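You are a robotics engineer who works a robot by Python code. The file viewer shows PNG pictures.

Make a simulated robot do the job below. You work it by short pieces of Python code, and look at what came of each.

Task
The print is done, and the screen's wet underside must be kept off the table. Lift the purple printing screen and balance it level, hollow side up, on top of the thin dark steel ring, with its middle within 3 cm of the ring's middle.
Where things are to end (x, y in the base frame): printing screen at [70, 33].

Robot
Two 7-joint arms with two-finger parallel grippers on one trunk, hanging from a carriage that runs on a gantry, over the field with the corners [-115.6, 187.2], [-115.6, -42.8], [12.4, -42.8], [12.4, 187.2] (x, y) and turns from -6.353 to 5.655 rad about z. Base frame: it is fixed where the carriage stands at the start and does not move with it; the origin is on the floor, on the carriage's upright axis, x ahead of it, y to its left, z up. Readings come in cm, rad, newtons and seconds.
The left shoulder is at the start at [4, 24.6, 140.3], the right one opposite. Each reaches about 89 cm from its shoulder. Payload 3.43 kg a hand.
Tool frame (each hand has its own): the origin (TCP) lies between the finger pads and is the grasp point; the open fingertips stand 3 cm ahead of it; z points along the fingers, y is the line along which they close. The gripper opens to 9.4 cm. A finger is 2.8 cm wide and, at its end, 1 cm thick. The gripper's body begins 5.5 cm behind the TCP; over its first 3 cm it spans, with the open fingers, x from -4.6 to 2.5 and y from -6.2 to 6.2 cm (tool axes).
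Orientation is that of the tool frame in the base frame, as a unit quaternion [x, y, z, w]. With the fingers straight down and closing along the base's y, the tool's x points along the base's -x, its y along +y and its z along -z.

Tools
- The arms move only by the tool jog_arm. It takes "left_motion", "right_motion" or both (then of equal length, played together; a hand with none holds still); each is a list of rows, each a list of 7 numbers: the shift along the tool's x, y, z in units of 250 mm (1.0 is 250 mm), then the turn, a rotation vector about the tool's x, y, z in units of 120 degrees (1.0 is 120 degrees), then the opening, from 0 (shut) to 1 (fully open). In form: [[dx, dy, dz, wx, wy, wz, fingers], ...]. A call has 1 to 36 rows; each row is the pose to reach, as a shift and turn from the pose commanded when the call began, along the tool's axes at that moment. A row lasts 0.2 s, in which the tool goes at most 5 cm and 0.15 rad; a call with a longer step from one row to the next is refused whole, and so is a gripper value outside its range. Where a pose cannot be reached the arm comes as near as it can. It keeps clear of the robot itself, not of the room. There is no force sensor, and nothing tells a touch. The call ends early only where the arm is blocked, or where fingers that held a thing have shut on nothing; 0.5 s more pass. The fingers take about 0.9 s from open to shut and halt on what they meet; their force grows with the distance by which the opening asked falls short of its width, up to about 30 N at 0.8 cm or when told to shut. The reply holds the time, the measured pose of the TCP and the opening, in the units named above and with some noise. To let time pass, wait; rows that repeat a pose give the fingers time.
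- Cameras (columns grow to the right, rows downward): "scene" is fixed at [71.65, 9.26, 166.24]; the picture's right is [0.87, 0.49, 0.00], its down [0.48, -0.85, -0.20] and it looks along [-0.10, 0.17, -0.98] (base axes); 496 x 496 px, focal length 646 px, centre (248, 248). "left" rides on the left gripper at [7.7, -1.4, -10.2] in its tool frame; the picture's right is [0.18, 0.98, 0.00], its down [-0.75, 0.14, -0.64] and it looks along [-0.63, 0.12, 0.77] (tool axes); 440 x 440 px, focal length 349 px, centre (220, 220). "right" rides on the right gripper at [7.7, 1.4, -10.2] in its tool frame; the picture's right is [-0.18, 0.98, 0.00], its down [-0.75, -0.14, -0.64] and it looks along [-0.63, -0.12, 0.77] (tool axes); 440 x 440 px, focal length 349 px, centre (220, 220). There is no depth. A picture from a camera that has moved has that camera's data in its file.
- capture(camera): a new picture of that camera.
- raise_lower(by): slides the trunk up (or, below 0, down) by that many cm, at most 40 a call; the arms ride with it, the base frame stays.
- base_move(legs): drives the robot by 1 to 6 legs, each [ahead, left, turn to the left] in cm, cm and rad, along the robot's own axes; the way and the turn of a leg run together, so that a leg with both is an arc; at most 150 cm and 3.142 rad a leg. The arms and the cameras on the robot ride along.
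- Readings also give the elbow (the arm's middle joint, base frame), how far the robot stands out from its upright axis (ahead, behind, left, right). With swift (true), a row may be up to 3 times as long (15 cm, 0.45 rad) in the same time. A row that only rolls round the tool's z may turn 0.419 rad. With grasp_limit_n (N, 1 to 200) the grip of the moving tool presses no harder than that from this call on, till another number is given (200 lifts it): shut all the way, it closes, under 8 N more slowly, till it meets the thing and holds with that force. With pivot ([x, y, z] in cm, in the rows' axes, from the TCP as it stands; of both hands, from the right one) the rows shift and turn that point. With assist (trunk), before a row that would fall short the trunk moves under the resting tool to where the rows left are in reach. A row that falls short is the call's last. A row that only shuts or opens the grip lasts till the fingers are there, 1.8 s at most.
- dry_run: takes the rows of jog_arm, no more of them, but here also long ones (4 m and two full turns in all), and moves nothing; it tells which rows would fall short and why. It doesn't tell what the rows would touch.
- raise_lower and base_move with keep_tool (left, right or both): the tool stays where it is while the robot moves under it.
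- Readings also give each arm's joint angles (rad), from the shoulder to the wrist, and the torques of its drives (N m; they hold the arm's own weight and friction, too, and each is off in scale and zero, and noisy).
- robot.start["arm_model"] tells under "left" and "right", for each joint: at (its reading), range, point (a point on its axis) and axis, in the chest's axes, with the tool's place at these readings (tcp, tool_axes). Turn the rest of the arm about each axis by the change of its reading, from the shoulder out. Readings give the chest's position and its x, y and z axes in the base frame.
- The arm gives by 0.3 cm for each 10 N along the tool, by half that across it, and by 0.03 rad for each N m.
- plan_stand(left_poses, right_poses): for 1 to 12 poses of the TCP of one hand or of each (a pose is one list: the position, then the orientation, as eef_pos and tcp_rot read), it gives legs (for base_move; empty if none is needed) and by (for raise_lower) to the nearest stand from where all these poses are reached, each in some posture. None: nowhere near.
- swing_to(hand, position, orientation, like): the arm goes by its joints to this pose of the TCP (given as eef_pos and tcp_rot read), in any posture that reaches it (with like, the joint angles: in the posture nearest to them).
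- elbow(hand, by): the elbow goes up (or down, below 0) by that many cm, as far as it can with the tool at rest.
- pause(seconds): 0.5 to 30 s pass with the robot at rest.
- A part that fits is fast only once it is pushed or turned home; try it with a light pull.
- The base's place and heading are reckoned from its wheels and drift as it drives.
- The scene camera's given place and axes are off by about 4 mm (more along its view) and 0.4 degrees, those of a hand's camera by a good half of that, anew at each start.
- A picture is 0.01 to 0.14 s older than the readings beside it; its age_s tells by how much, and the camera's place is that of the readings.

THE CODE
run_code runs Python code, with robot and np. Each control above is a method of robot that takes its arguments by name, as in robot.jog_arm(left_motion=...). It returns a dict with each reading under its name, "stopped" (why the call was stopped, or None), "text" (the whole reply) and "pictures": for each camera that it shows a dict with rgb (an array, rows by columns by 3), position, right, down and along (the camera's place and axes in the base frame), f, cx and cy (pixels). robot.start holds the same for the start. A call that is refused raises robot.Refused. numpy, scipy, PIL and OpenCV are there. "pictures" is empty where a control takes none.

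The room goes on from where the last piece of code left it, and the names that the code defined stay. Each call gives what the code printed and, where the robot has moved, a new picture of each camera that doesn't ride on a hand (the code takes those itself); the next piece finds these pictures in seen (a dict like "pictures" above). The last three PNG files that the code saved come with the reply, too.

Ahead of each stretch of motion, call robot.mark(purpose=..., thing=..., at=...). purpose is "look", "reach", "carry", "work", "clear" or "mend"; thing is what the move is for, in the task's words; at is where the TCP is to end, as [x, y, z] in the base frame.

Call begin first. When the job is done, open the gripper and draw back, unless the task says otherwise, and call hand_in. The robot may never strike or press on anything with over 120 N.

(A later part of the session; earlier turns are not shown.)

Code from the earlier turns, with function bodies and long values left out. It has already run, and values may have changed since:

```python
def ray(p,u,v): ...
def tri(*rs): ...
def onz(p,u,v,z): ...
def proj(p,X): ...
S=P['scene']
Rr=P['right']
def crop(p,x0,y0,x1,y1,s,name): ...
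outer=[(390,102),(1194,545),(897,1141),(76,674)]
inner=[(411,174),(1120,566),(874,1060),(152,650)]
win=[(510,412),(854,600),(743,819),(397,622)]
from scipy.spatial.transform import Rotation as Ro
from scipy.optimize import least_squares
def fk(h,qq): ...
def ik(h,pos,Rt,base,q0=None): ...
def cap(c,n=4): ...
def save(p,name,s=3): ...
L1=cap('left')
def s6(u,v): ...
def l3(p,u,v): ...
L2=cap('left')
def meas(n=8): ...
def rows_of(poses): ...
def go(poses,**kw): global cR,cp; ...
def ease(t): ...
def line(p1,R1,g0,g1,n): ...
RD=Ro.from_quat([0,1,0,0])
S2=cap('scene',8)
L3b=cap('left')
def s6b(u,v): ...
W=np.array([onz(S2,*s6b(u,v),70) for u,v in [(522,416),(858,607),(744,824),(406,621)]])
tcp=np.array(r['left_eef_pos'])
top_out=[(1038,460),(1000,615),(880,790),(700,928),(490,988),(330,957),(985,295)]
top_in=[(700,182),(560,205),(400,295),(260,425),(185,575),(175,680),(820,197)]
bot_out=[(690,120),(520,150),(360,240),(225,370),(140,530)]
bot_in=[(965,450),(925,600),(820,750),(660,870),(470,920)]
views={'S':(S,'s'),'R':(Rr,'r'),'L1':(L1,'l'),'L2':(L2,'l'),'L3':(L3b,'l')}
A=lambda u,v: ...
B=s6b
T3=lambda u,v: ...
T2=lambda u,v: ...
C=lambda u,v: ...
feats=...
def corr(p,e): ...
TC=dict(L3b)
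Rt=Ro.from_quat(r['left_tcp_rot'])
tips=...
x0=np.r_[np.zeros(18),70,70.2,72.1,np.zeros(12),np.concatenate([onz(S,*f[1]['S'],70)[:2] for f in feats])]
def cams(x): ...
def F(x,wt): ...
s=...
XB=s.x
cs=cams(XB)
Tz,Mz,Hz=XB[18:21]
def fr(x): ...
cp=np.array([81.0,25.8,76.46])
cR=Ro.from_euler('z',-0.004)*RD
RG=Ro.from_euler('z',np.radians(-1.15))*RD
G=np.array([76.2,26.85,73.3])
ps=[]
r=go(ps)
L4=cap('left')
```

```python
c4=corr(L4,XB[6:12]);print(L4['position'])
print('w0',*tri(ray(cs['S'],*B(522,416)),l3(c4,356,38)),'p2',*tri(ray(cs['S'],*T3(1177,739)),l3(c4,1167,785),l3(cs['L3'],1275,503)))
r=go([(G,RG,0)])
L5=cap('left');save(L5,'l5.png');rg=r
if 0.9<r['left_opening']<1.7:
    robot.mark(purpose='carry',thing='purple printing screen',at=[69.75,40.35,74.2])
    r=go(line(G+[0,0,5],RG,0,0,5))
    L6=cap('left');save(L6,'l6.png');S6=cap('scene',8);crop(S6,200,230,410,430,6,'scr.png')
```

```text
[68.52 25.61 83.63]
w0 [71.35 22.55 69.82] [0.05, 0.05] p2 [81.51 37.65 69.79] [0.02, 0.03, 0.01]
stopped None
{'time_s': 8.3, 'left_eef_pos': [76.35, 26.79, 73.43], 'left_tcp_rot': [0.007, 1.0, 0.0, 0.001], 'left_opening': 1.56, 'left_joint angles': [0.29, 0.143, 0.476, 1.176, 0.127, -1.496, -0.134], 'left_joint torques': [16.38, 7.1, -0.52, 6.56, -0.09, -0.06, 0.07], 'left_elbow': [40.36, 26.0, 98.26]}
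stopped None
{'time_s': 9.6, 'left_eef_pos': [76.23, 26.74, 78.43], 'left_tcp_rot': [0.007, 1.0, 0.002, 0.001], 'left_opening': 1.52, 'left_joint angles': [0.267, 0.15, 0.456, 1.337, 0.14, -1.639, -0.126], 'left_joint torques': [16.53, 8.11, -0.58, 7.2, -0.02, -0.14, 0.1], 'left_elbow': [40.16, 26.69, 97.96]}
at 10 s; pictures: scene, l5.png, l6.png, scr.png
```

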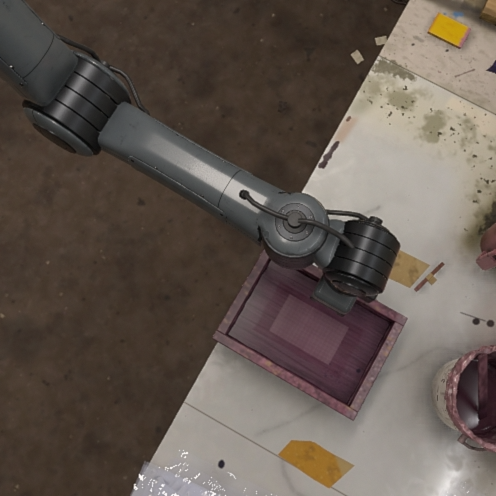

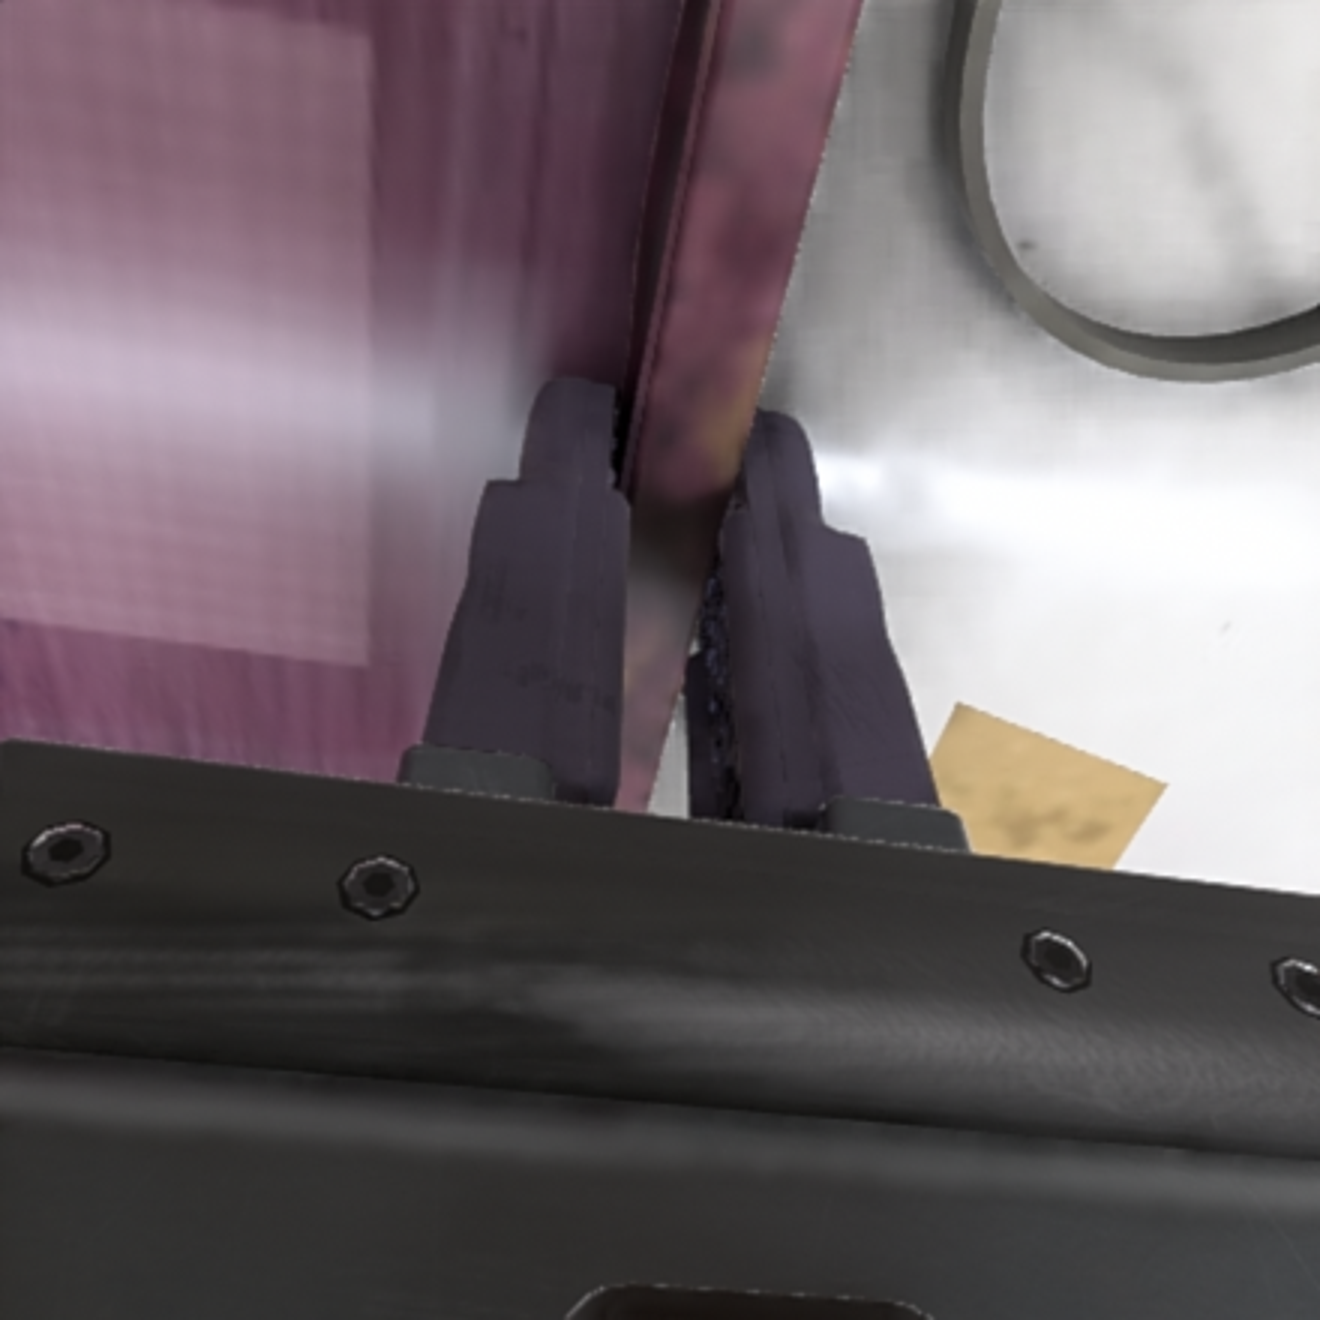

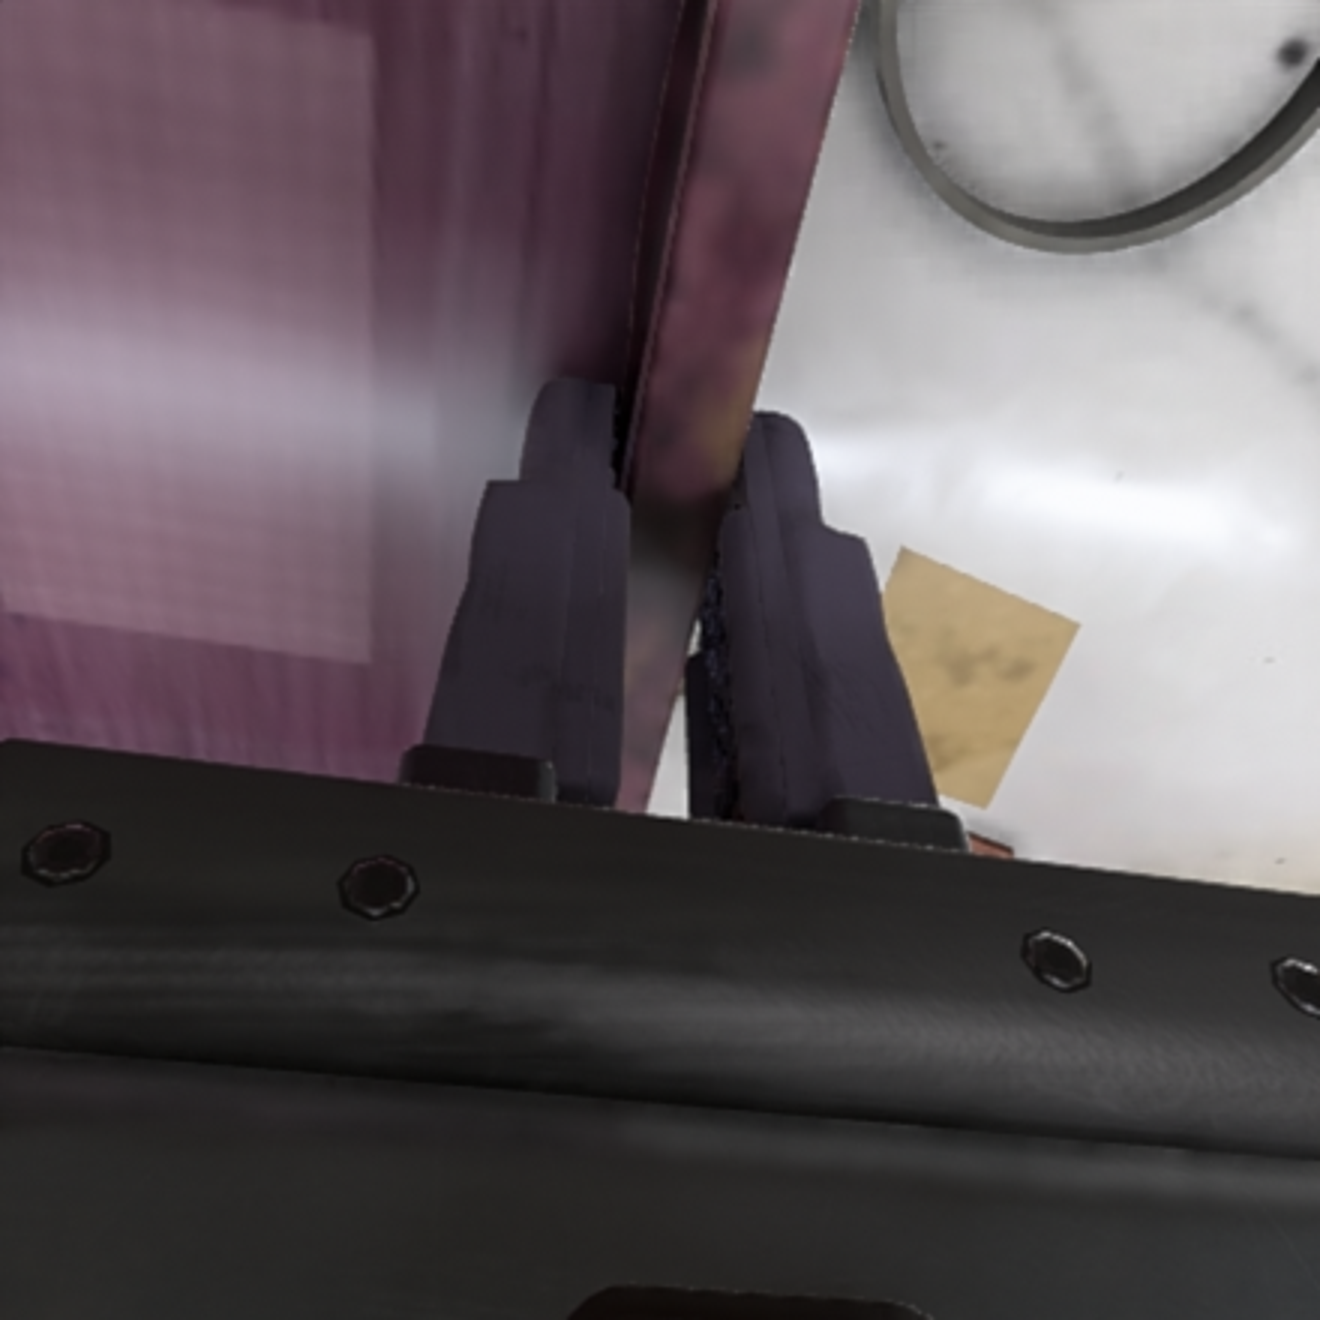

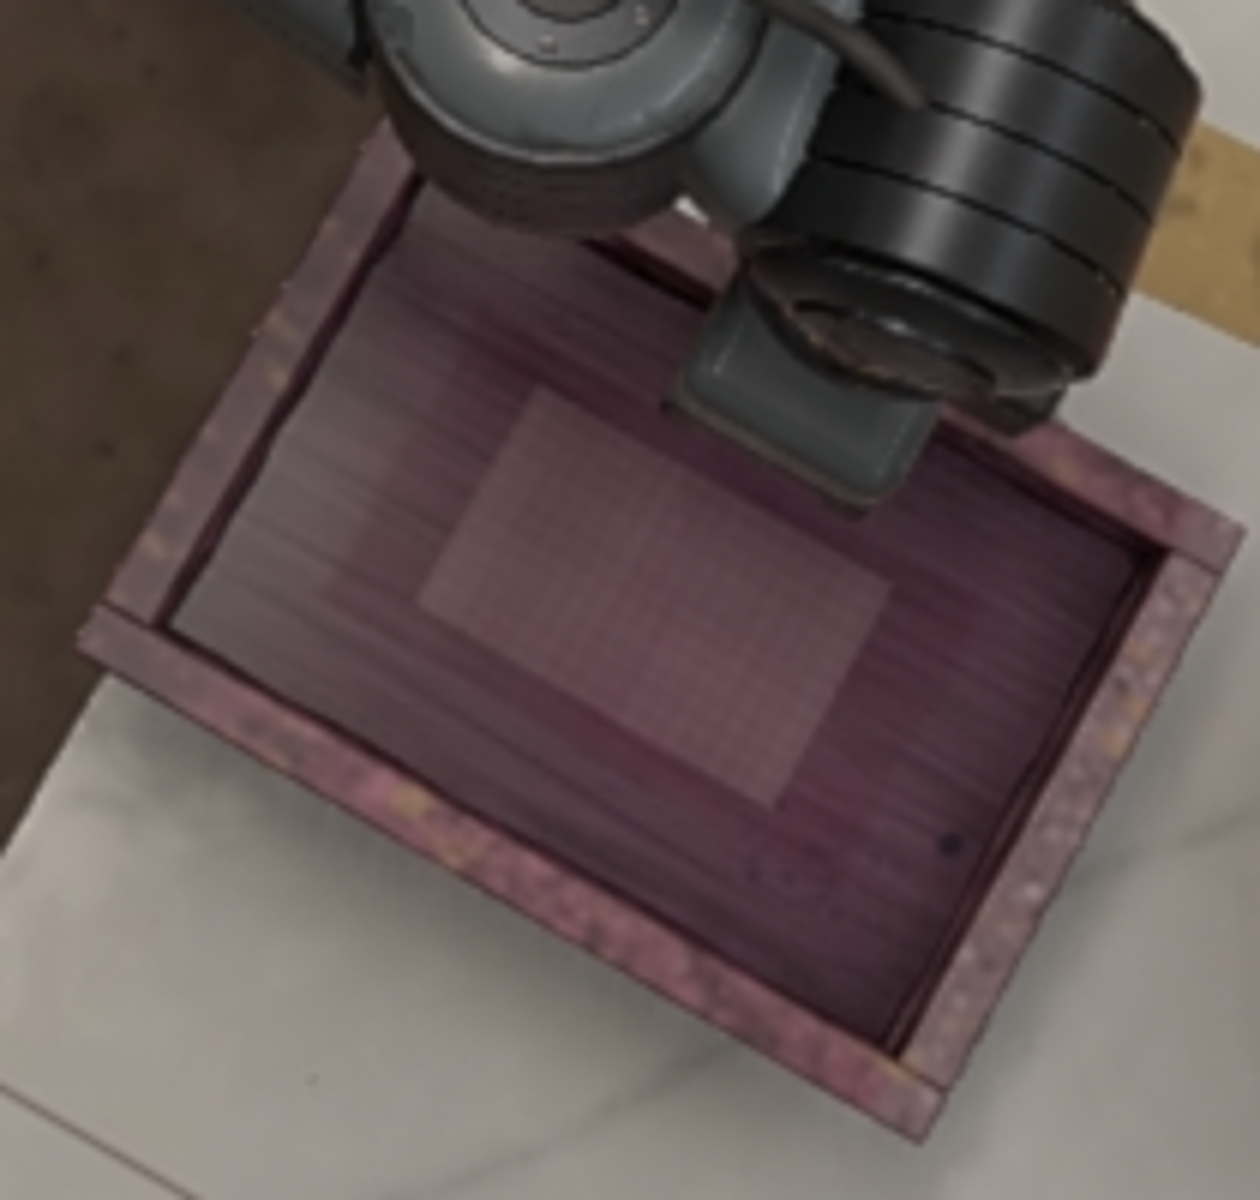

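```python
c5=corr(L5,XB[6:12]);c6=corr(L6,XB[6:12]);print(L4['position'],L5['position'],L6['position'])
c5['position']=(c4['position']+c5['position'])/2
obs=[(c5,'to',[(961,150),(985,257),(1080,352),(1200,381),(1300,366)]),(c5,'ti',[(983,120),(1015,257),(1200,364),(1110,345)]),(c5,'bi',[(1190,336),(1280,319),(1120,329)]),
(c6,'to',[(878,40),(905,150),(980,227),(1080,253),(1200,222),(1300,147)]),(c6,'ti',[(896,30),(925,150),(1080,237),(1200,205)]),(c6,'bi',[(1080,221),(1180,196),(1260,135),(1310,72)])]
def fr2(x,ob,l1):
    res=list(fr(x)) if l1 else []
    for c,k,Ls in ob:
        z=Tz+(x[4] if k[0]=='t' else 0);rr=x[2] if k[1]=='o' else x[3]
        for u,v in Ls:res.append(np.linalg.norm(onz(c,u/3,v/3,z)[:2]-x[:2])-rr)
    return res
for ob,l1 in((obs[:3],0),(obs[3:],0),(obs,1)):print('ring',least_squares(fr2,[69.6,33,3.8,3.5,.8],args=(ob,l1)).x)
# screen model from the first scene picture, pose now
mo=np.array([onz(cs['S'],*A(*p),Hz) for p in outer]+[onz(cs['S'],*A(*p),Hz) for p in inner]+[onz(cs['S'],*A(*p),Mz) for p in win]+[onz(cs['S'],*A(914,849),Mz)])
c0=np.r_[mo[:4,:2].mean(0),Tz];mo-=c0;print(mo)
def pose(so,ho=(),hc=None,x0=[76,19,75,0,0,0]):
    def f(x):
        X=Ro.from_rotvec(x[3:]).apply(mo)+x[:3]
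        return np.concatenate([proj(cs['S'],X[i])-uv for i,uv in so]+[.3*(proj(hc,X[i])-uv) for i,uv in ho])
    s=least_squares(f,x0);return s.x[:3],np.degrees(s.x[3:]),np.std(s.fun)
so=[(1,B(1246,528)),(2,B(922,1145)),(3,B(76,647)),(5,B(1169,551)),(6,B(899,1061)),(7,B(157,626)),(8,B(539,384)),(9,B(892,585)),(10,B(773,811)),(11,B(416,601)),(12,B(951,845))]
print(pose(so));print(pose(so,[(8,T3(371,36)),(9,T3(371,664))],c6))
print('window far edge in hand before/after',[onz(c5,*T3(*p),Mz) for p in[(369,667),(0,618)]],[onz(c6,*T3(*p),Mz+5) for p in[(371,664),(0,611)]])
```

```text
[68.52 25.61 83.63] [68.5  25.55 83.66] [68.48 25.62 88.58]
ring [69.67 32.93  3.78  3.52  0.86]
ring [69.67 33.    3.82  3.56  0.74]
ring [69.67 32.99  3.81  3.55  0.77]
[[-11.13   8.     2.11]
 [ 11.11   7.97   2.11]
 [ 11.11  -7.98   2.11]
 [-11.09  -8.     2.11]
 [ -9.82   6.67   2.11]
 [  9.76   6.64   2.11]
 [  9.8   -6.6    2.11]
 [ -9.77  -6.6    2.11]
 [ -4.81   2.95   0.03]
 [  4.81   3.02   0.03]
 [  4.84  -3.03   0.03]
 [ -4.81  -2.99   0.03]
 [  8.82  -1.62   0.03]]
(array([76.08, 19.68, 74.65]), array([ 0.81,  0.57, -0.76]), np.float64(0.18791179798412203))
(array([76.1 , 19.7 , 74.53]), array([ 1.12, -0.21, -0.81]), np.float64(0.1977569613409145))
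window far edge in hand before/after [array([81.01, 22.52, 69.79]), array([80.94, 16.46, 69.79])] [array([80.85, 22.7 , 74.79]), array([80.69, 16.69, 74.79])]
at 10 s; pictures: none, as the robot has not moved
```

```python
PL=np.array([69.77,40.19,74.1]);RP=Ro.from_euler('x',np.radians(-0.9))*RG
robot.mark(purpose='carry',thing='purple printing screen',at=PL.tolist())
n=14;ps=[]
zs=[78.3,78.3,78.25,78.15,77.95,77.65,77.25,76.7,76.05,75.4,74.85,74.45,74.2,74.1]
for i in range(n):
    a=ease(min(1,(i+1)/9))
    p=cp+(PL-cp)*a;p[2]=zs[i]
    ps.append((p,Ro.from_rotvec((RP*cR.inv()).as_rotvec()*a)*cR,0))
d=robot.dry_run(left_motion=rows_of(ps))['text'];print(d)
if 'every row' in d:
    r=go(ps)
    L7=cap('left');save(L7,'l7.png');print(L7['position']);S7=cap('scene',8);crop(S7,205,135,415,335,6,'scr.png')
```

```text
every row is in reach
stopped None
{'time_s': 12.6, 'left_eef_pos': [69.77, 40.22, 74.39], 'left_tcp_rot': [0.008, 1.0, -0.011, 0.0], 'left_opening': 1.52, 'left_joint angles': [0.136, 0.119, 0.824, 1.389, 0.033, -1.574, -0.374], 'left_joint torques': [11.0, 9.33, -0.93, 5.8, -0.17, 0.04, 0.13], 'left_elbow': [35.82, 28.78, 96.55]}
[62.17 39.32 84.71]
at 13 s; pictures: scene, l7.png, scr.png
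```

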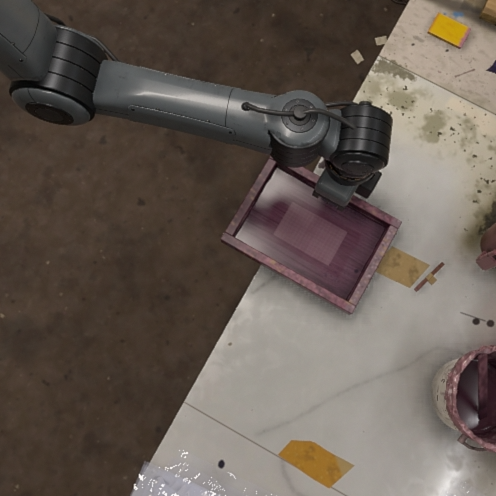

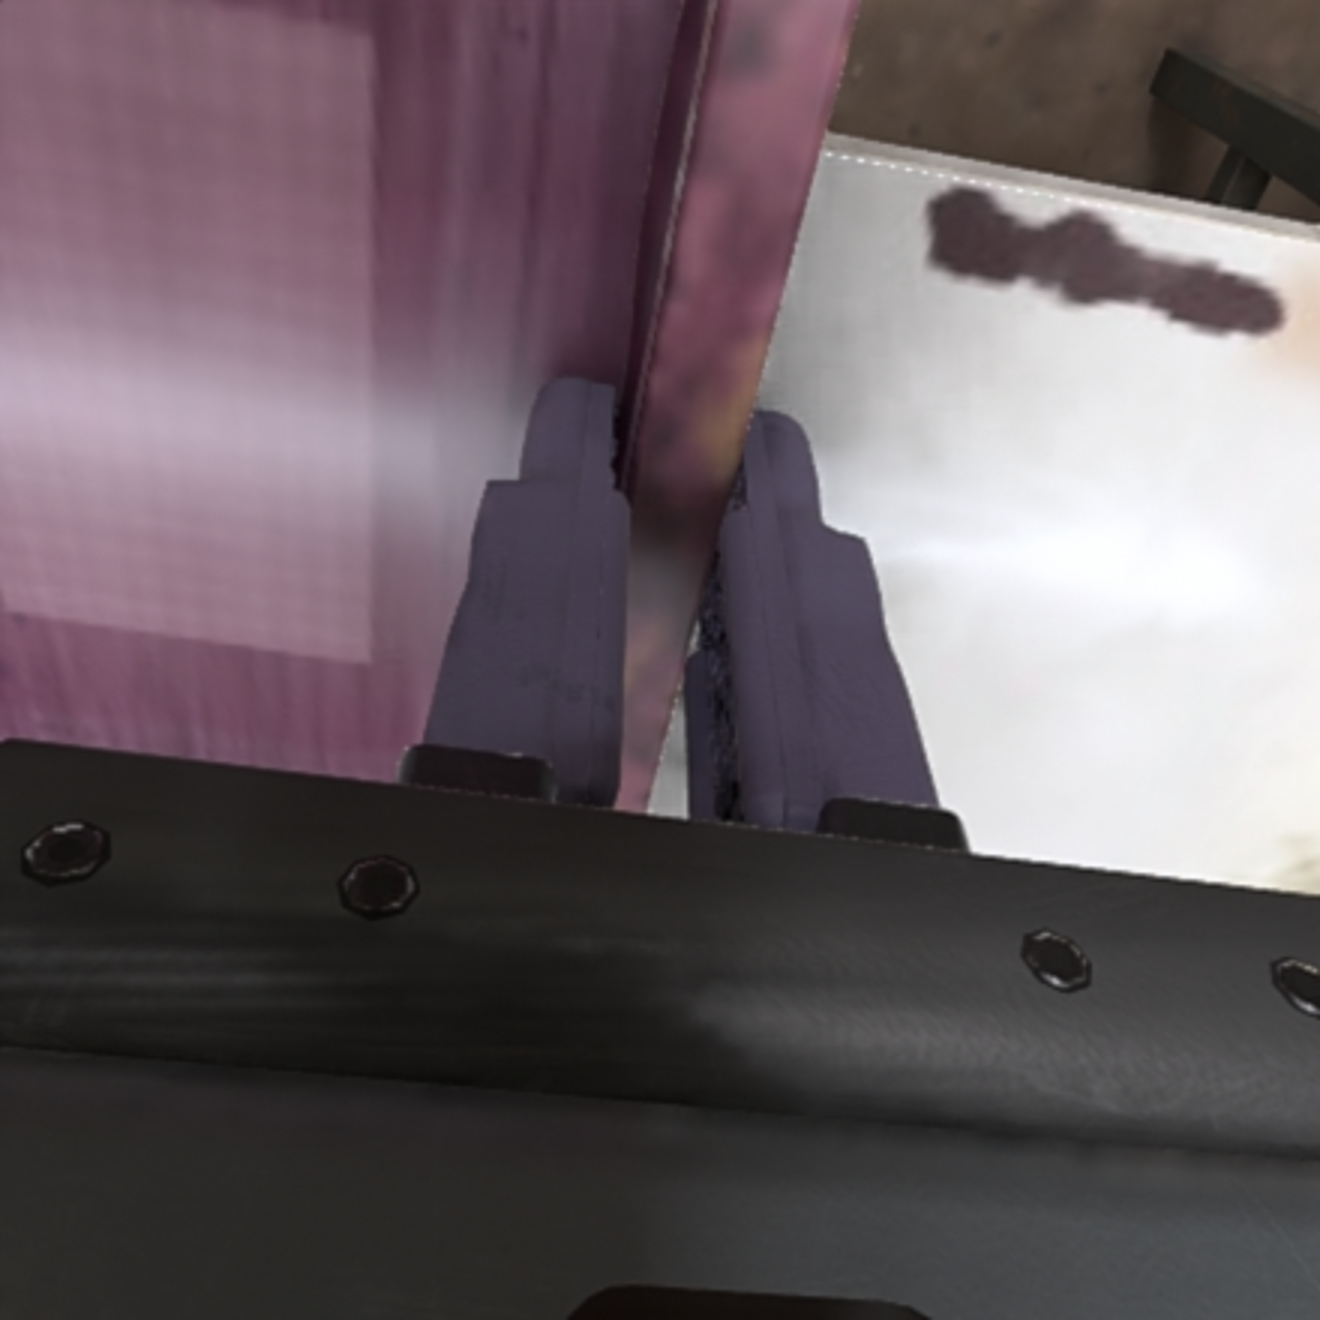

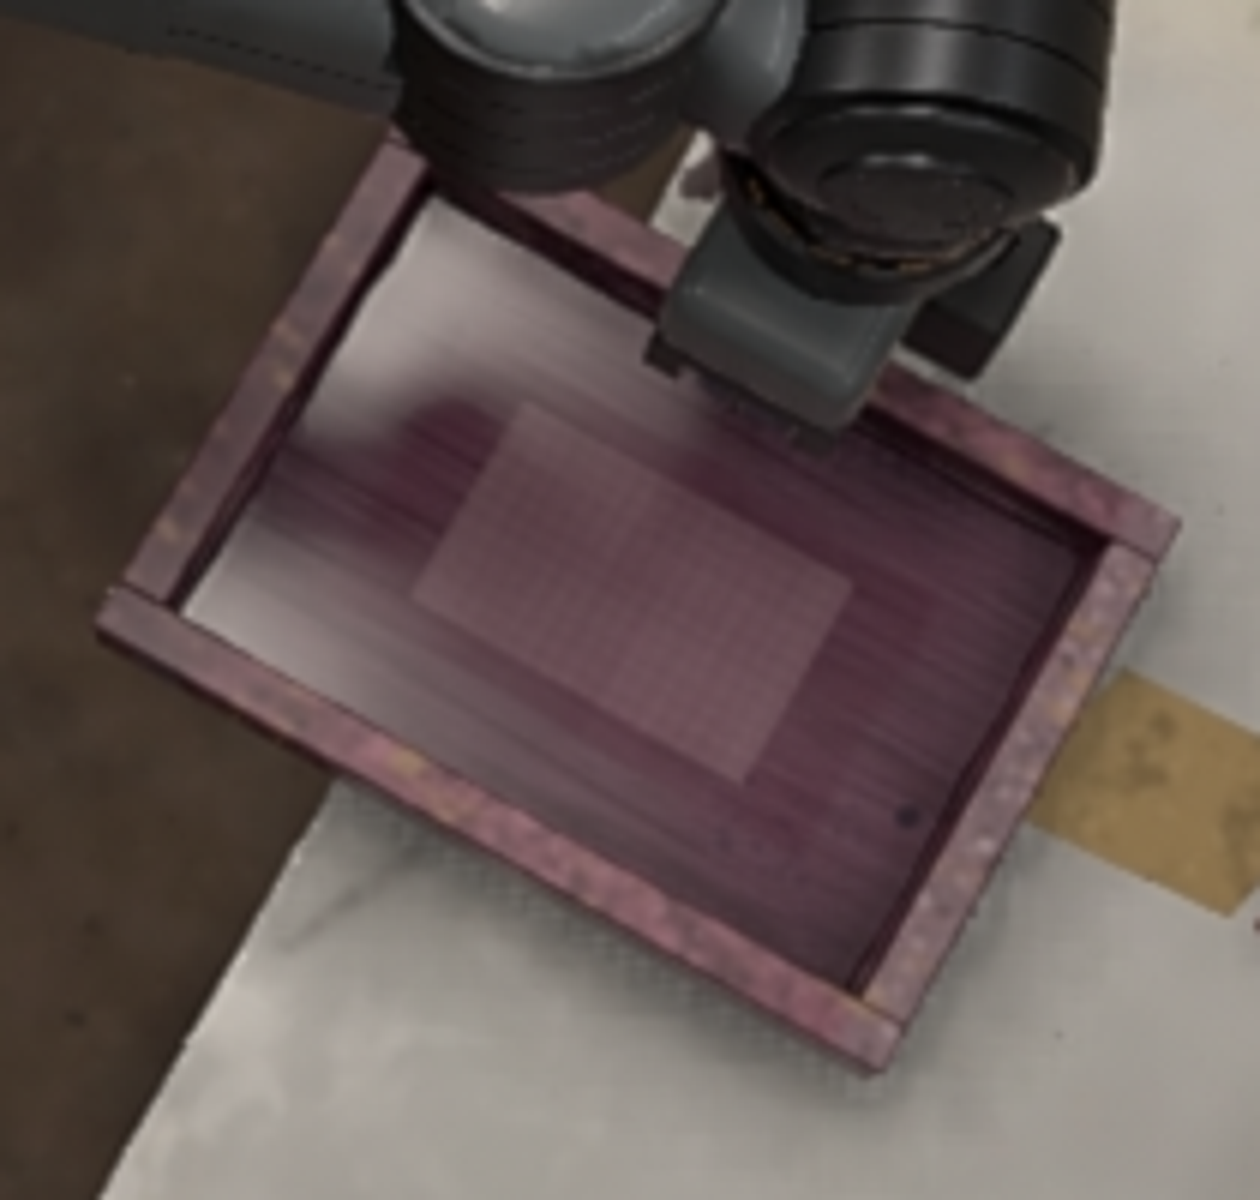

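```python
D=lambda u,v:(205+u/6,135+v/6)
c7=corr(L7,XB[6:12])
so=[(1,D(1184,520)),(2,D(884,1069)),(3,D(95,624)),(5,D(1111,538)),(6,D(861,996)),(7,D(171,605)),(8,D(525,400)),(9,D(854,581)),(10,D(743,785)),(11,D(411,593)),(12,D(908,817))]
p7=pose(so,[(8,T3(372,36)),(9,T3(371,664))],c7,[69,33,71,0,0,0]);print(pose(so,x0=[69,33,71,0,0,0]),p7)
if np.linalg.norm(p7[0][:2]-[69.67,32.98])<0.6:
    PL2=PL+[0,0,-0.28];RP2=Ro.from_euler('x',np.radians(0.35))*RP
    r=go([(PL+[0,0,-0.17],RP2,0),(PL2,RP2,0)])
    L8=cap('left');save(L8,'l8.png');print(L8['position'])
```

```text
(array([69.57, 33.09, 70.67]), array([ 0.29,  0.74, -0.71]), np.float64(0.18317401770634906)) (array([69.61, 33.06, 70.88]), array([ 0.43,  0.07, -0.92]), np.float64(0.3603063187422714))
stopped None
{'time_s': 13.1, 'left_eef_pos': [69.79, 40.22, 74.36], 'left_tcp_rot': [0.009, 1.0, -0.007, 0.001], 'left_opening': 1.53, 'left_joint angles': [0.133, 0.119, 0.819, 1.389, 0.033, -1.571, -0.372], 'left_joint torques': [9.71, 8.76, -1.06, 4.83, 0.01, 0.33, 0.21], 'left_elbow': [35.55, 28.87, 96.73]}
[62.04 39.2  84.58]
at 13 s; pictures: scene, l8.png
```

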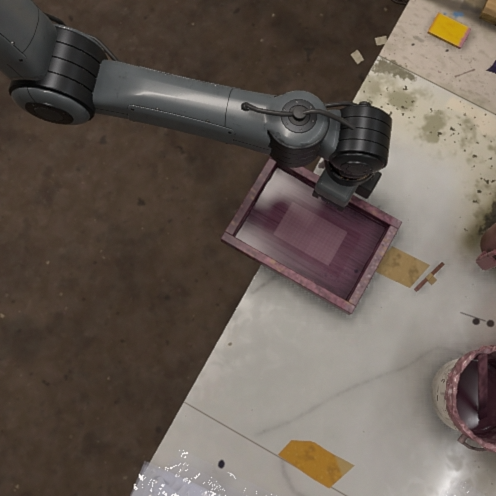

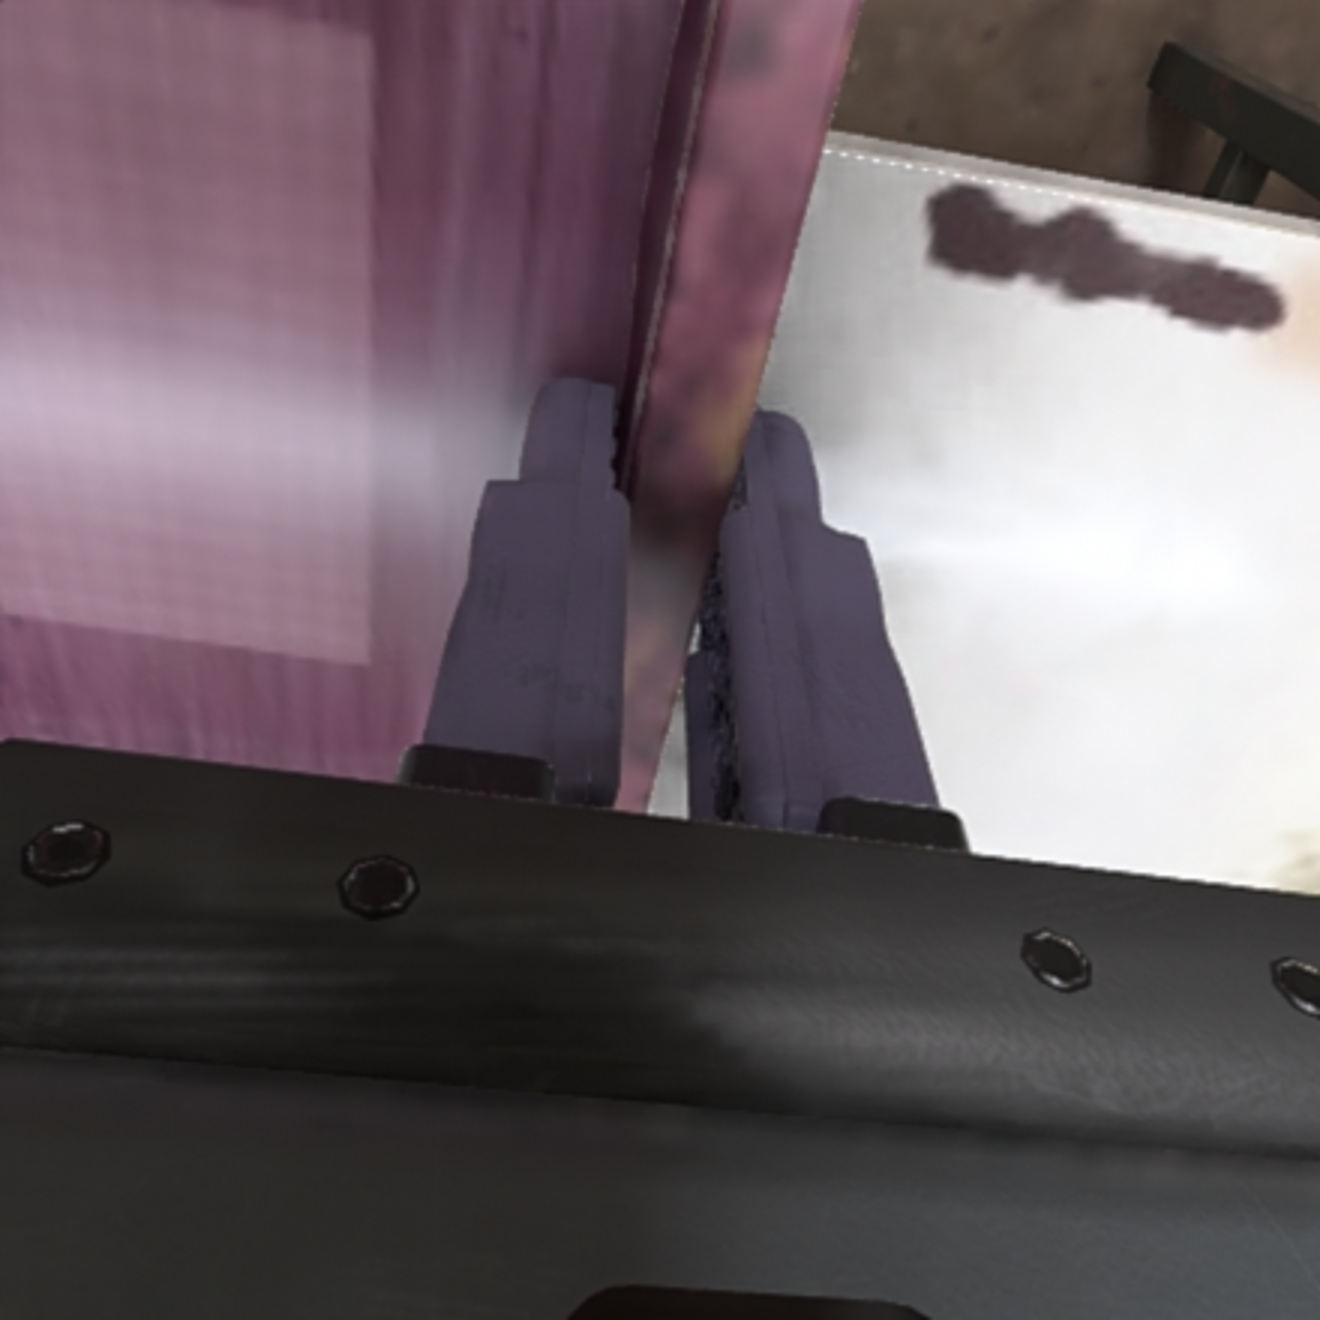

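```python
robot.mark(purpose='clear',thing='purple printing screen',at=[56,43,86])
r=go([(PL2,RP2,0.45)])
L9=cap('left');save(L9,'l9.png');print(L9['position']);S9=cap('scene',8);crop(S9,205,135,415,335,6,'scr.png')
```

```text
stopped None
{'time_s': 13.9, 'left_eef_pos': [69.82, 40.26, 74.03], 'left_tcp_rot': [0.008, 1.0, -0.005, 0.0], 'left_opening': 4.22, 'left_joint angles': [0.131, 0.124, 0.81, 1.382, 0.037, -1.567, -0.367], 'left_joint torques': [9.62, 8.56, -1.47, 5.69, -0.08, 0.01, 0.14], 'left_elbow': [35.76, 29.02, 96.64]}
[62.13 39.16 84.48]
at 14 s; pictures: scene, l9.png, scr.png
```

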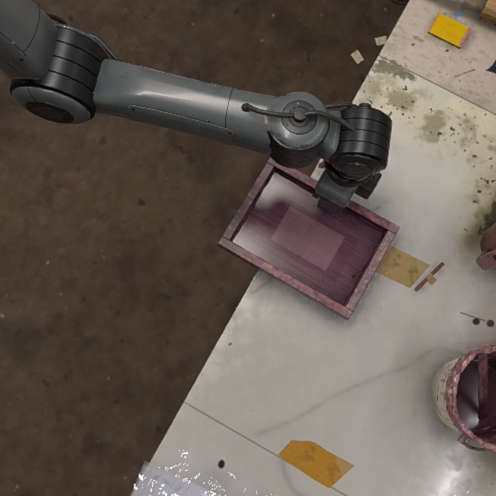

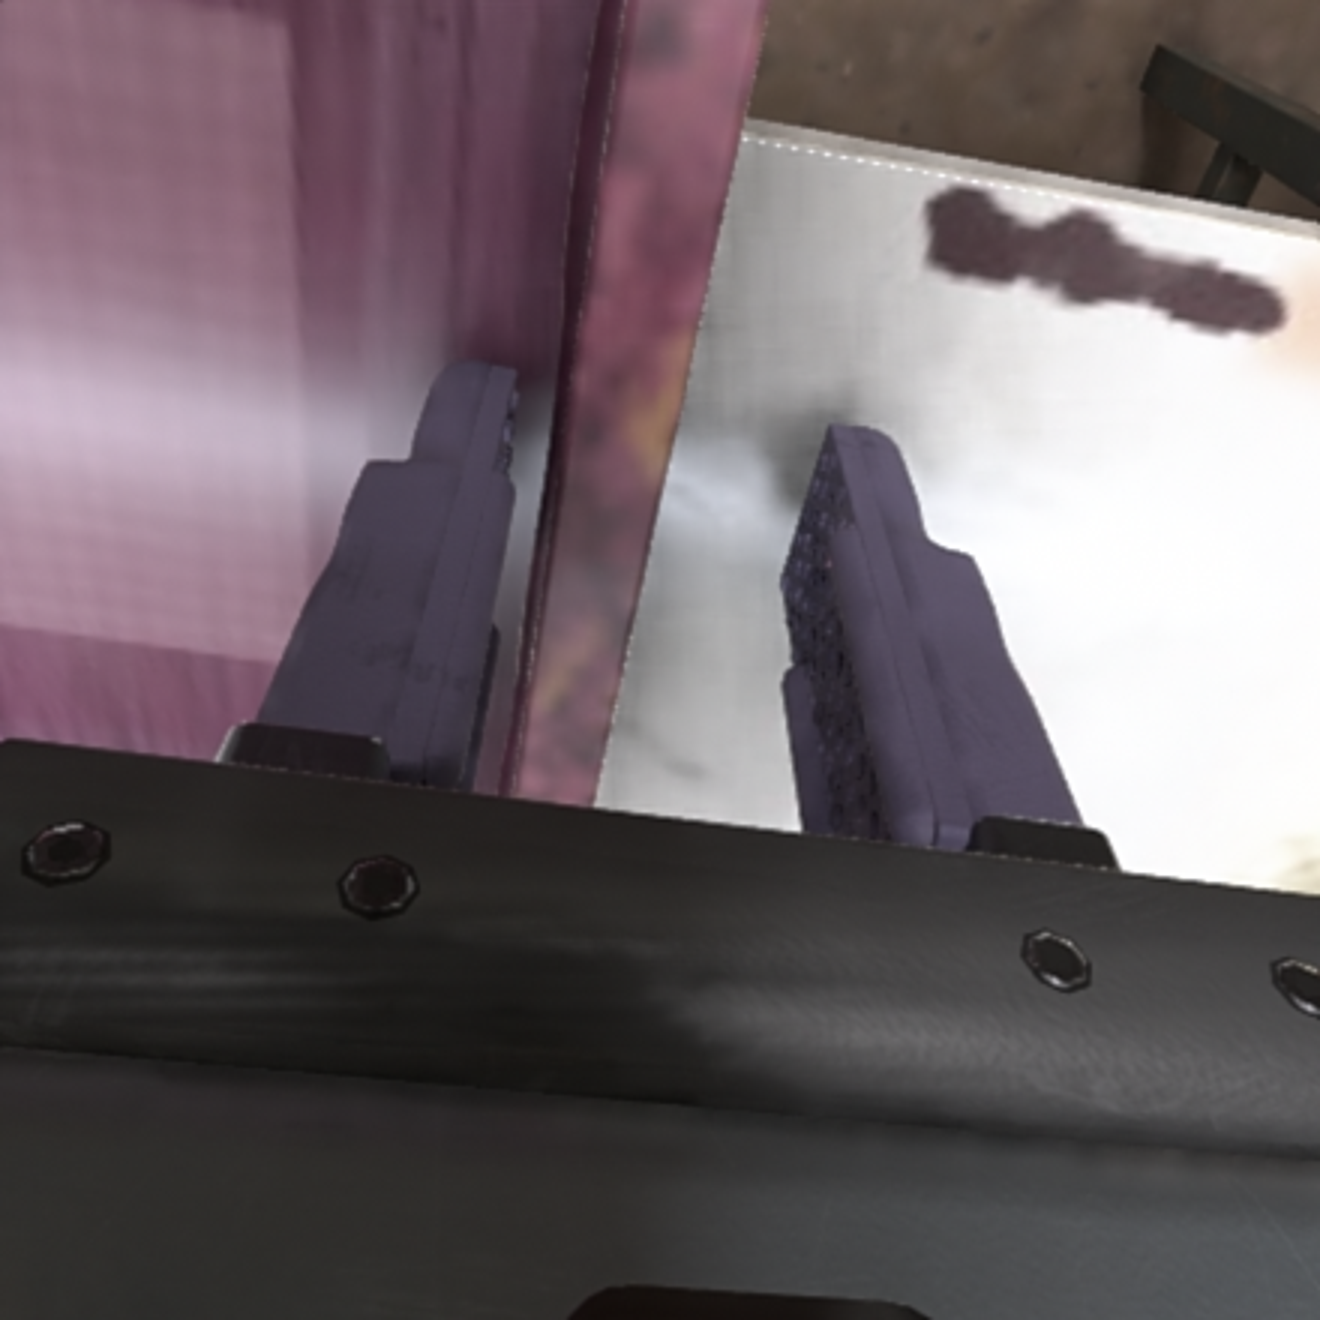

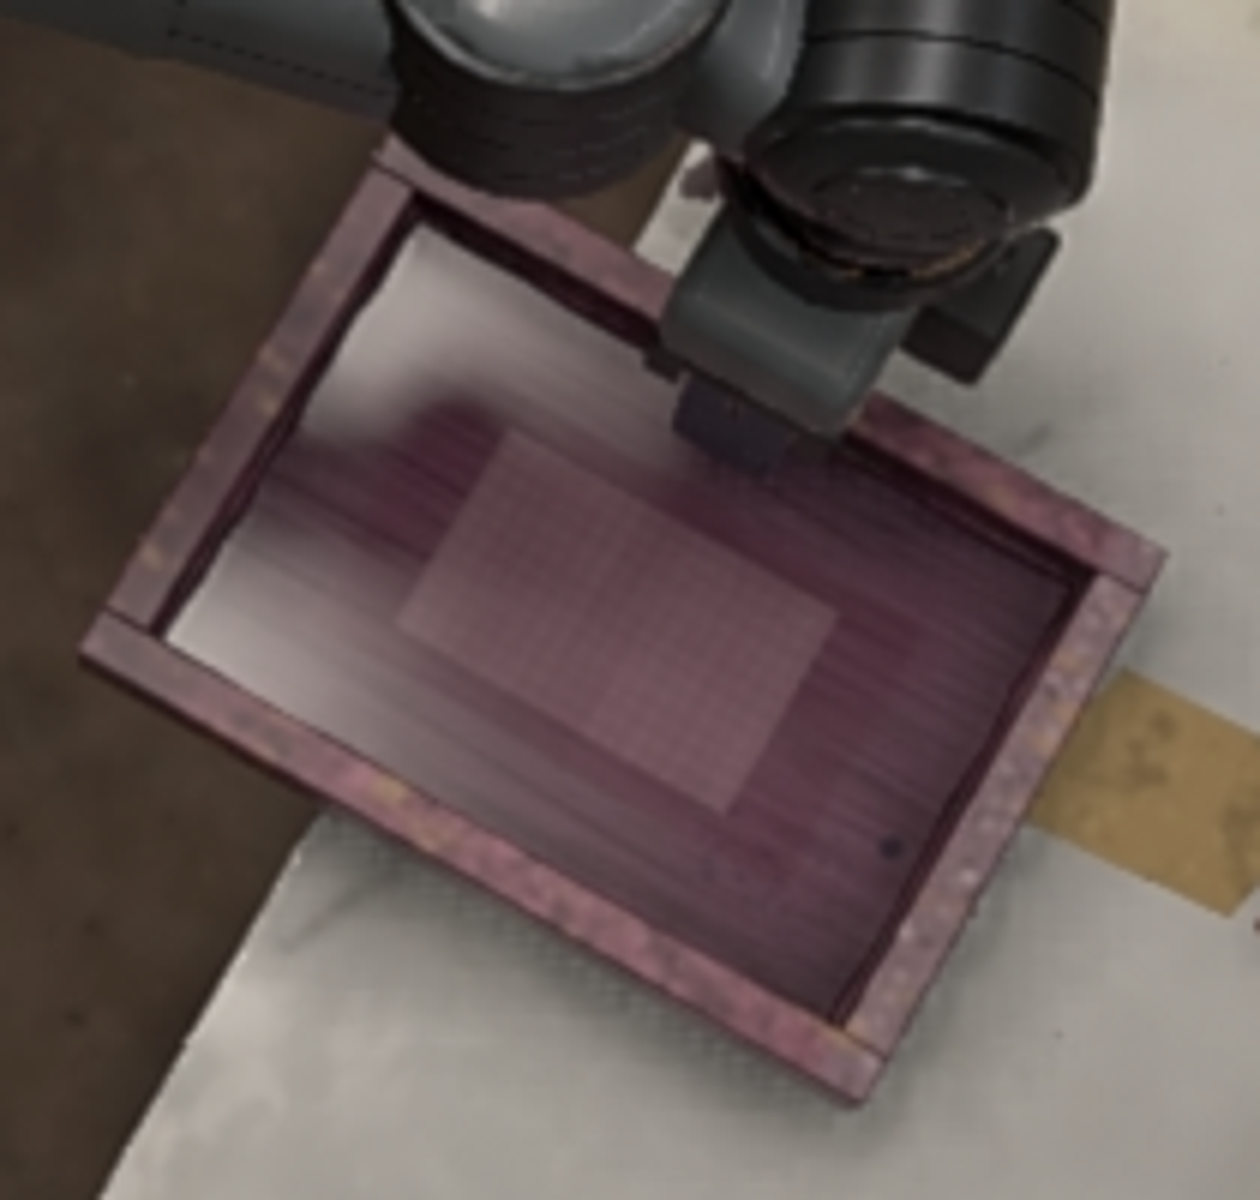

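```python
c9=corr(L9,XB[6:12])
so=[(1,D(1170,552)),(2,D(864,1101)),(3,D(78,650)),(4,D(416,189)),(5,D(1096,570)),(6,D(841,1027)),(7,D(153,632)),(8,D(510,427)),(9,D(838,612)),(10,D(725,815)),(11,D(395,622)),(12,D(891,848))]
p9=pose(so,[(8,T3(291,14))],c9,[69,33,71,0,0,0]);print(pose(so,x0=[69,33,71,0,0,0]),p9)
E=np.array([50,37,82.5])
pts=[(PL2+[0,0,.5],.45),(PL2+[0,0,2],.45),(PL2+[0,0,4.2],.45),(PL2+[-1,-.15,6.4],.55),(PL2+[-3.6,-.6,7.8],.7),(PL2+[-7.5,-1.2,8.4],.85),(PL2+[-12,-1.9,8.6],1),(PL2+[-16,-2.6,8.68],1),(PL2+[-18.7,-3,8.68],1),(E,1)]
ps=[(p,RP2,g) for p,g in pts]
d=robot.dry_run(left_motion=rows_of(ps))['text'];print(d)
if 'every row' in d and np.linalg.norm(p9[0][:2]-[69.67,32.98])<1.3:
    robot.mark(purpose='clear',thing='purple printing screen',at=E.tolist())
    r=go(ps)
    L10=cap('left');save(L10,'l10.png');S10=cap('scene',8);crop(S10,205,135,415,335,6,'scr.png')
```

```text
(array([69.58, 32.24, 70.63]), array([ 0.28,  0.21, -1.13]), np.float64(0.1865886655168414)) (array([69.57, 32.2 , 70.73]), array([ 0.11,  0.4 , -1.08]), np.float64(0.19209218328490024))
left hand would fall short: row 6, 7, 8, 9, 10 (row 6: the arm would meet the robot's body; short by 1.0 cm and 0.0 rad; another posture of the arm reaches the last pose; with assist the robot looks for a place from which the rows are in reach)
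at 14 s; pictures: scene
```

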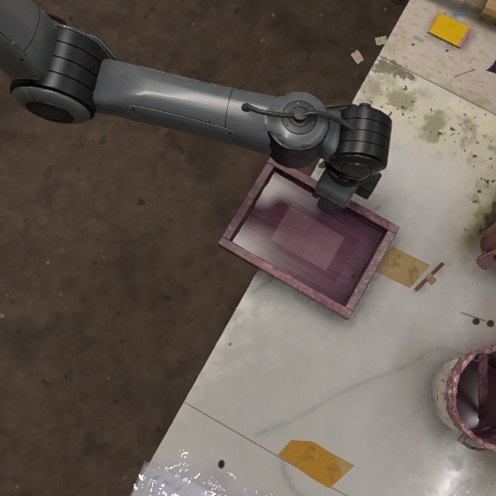

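```python
ok=None
for E in ([60,33,87],[62,33,87],[64,35,87],[66,38,87],[69,40,87]):
    E=np.array(E,float);ps=[]
    for a,dz,g in zip([0,0,0,.08,.3,.6,.87,1],[.5,2,4.2,6.8,9.3,11.3,12.6,E[2]-PL2[2]],[.45,.45,.45,.6,.8,1,1,1]):
        p=PL2+(E-PL2)*a;p[2]=PL2[2]+dz;ps.append((p,RP2,g))
    d=robot.dry_run(left_motion=rows_of(ps))['text'];print(E,d)
    if 'every row' in d: ok=E;break
if ok is not None:
    robot.mark(purpose='clear',thing='purple printing screen',at=E.tolist())
    r=go(ps)
    L10=cap('left');save(L10,'l10.png');S10=cap('scene',8);crop(S10,205,135,415,335,6,'scr.png')
```

```text
[60. 33. 87.] left hand would fall short: row 5, 6, 7, 8 (row 5: the arm would meet the robot's body; short by 1.2 cm and 0.0 rad; another posture of the arm reaches the last pose; with assist the robot looks for a place from which the rows are in reach)
[62. 33. 87.] left hand would fall short: row 5, 6, 7, 8 (row 5: the arm would meet the robot's body; short by 1.1 cm and 0.0 rad; another posture of the arm reaches the last pose; with assist the robot looks for a place from which the rows are in reach)
[64. 35. 87.] left hand would fall short: row 5, 6, 7, 8 (row 5: the arm would meet the robot's body; short by 0.9 cm and 0.0 rad; another posture of the arm reaches the last pose; with assist the robot looks for a place from which the rows are in reach)
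[66. 38. 87.] left hand would fall short: row 6, 7, 8 (row 6: the arm would meet the robot's body; short by 2.4 cm and 0.0 rad; another posture of the arm reaches the last pose; with assist the robot looks for a place from which the rows are in reach)
[69. 40. 87.] left hand would fall short: row 6, 7, 8 (row 6: the arm would meet the robot's body; short by 2.0 cm and 0.0 rad; another posture of the arm reaches the last pose; with assist the robot looks for a place from which the rows are in reach)
at 14 s; pictures: scene
```

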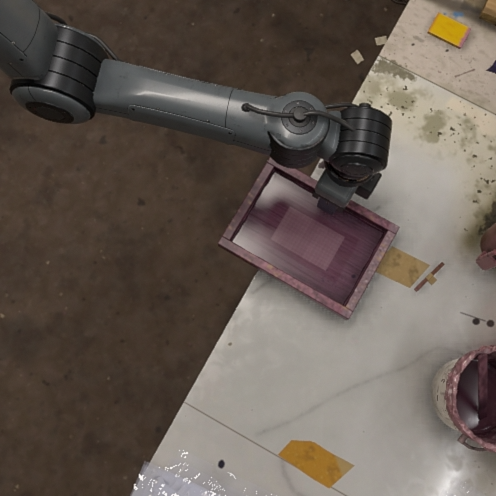

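```python
ok=None
for E,tl in (([62,36,86],.3),([62,36,86],.4),([65,37,86],.4)):
    E=np.array(E,float);ps=[]
    for a,dz,g in zip([0,0,0,.1,.33,.62,.88,1],[.5,2,4.2,6.6,8.9,10.7,11.8,E[2]-PL2[2]],[.45,.45,.45,.6,.8,1,1,1]):
        p=PL2+(E-PL2)*a;p[2]=PL2[2]+dz;ps.append((p,Ro.from_euler('y',-tl*a)*RP2,g))
    d=robot.dry_run(left_motion=rows_of(ps))['text'];print(E,tl,d)
    if 'every row' in d: ok=E;break
if ok is not None:
    robot.mark(purpose='clear',thing='purple printing screen',at=E.tolist())
    r=go(ps)
    L10=cap('left');save(L10,'l10.png');S10=cap('scene',8);crop(S10,205,135,415,335,6,'scr.png')
```

```text
[62. 36. 86.] 0.3 every row is in reach
stopped None
{'time_s': 16.6, 'left_eef_pos': [61.93, 35.92, 86.2], 'left_tcp_rot': [0.01, 0.989, -0.002, 0.15], 'left_opening': 9.38, 'left_joint angles': [-0.113, -0.152, 0.712, 2.103, 0.503, -1.635, -0.744], 'left_joint torques': [6.97, 4.74, -1.29, 6.78, -0.37, 0.06, 0.13], 'left_elbow': [23.87, 24.37, 95.09]}
at 17 s; pictures: scene, l10.png, scr.png
```

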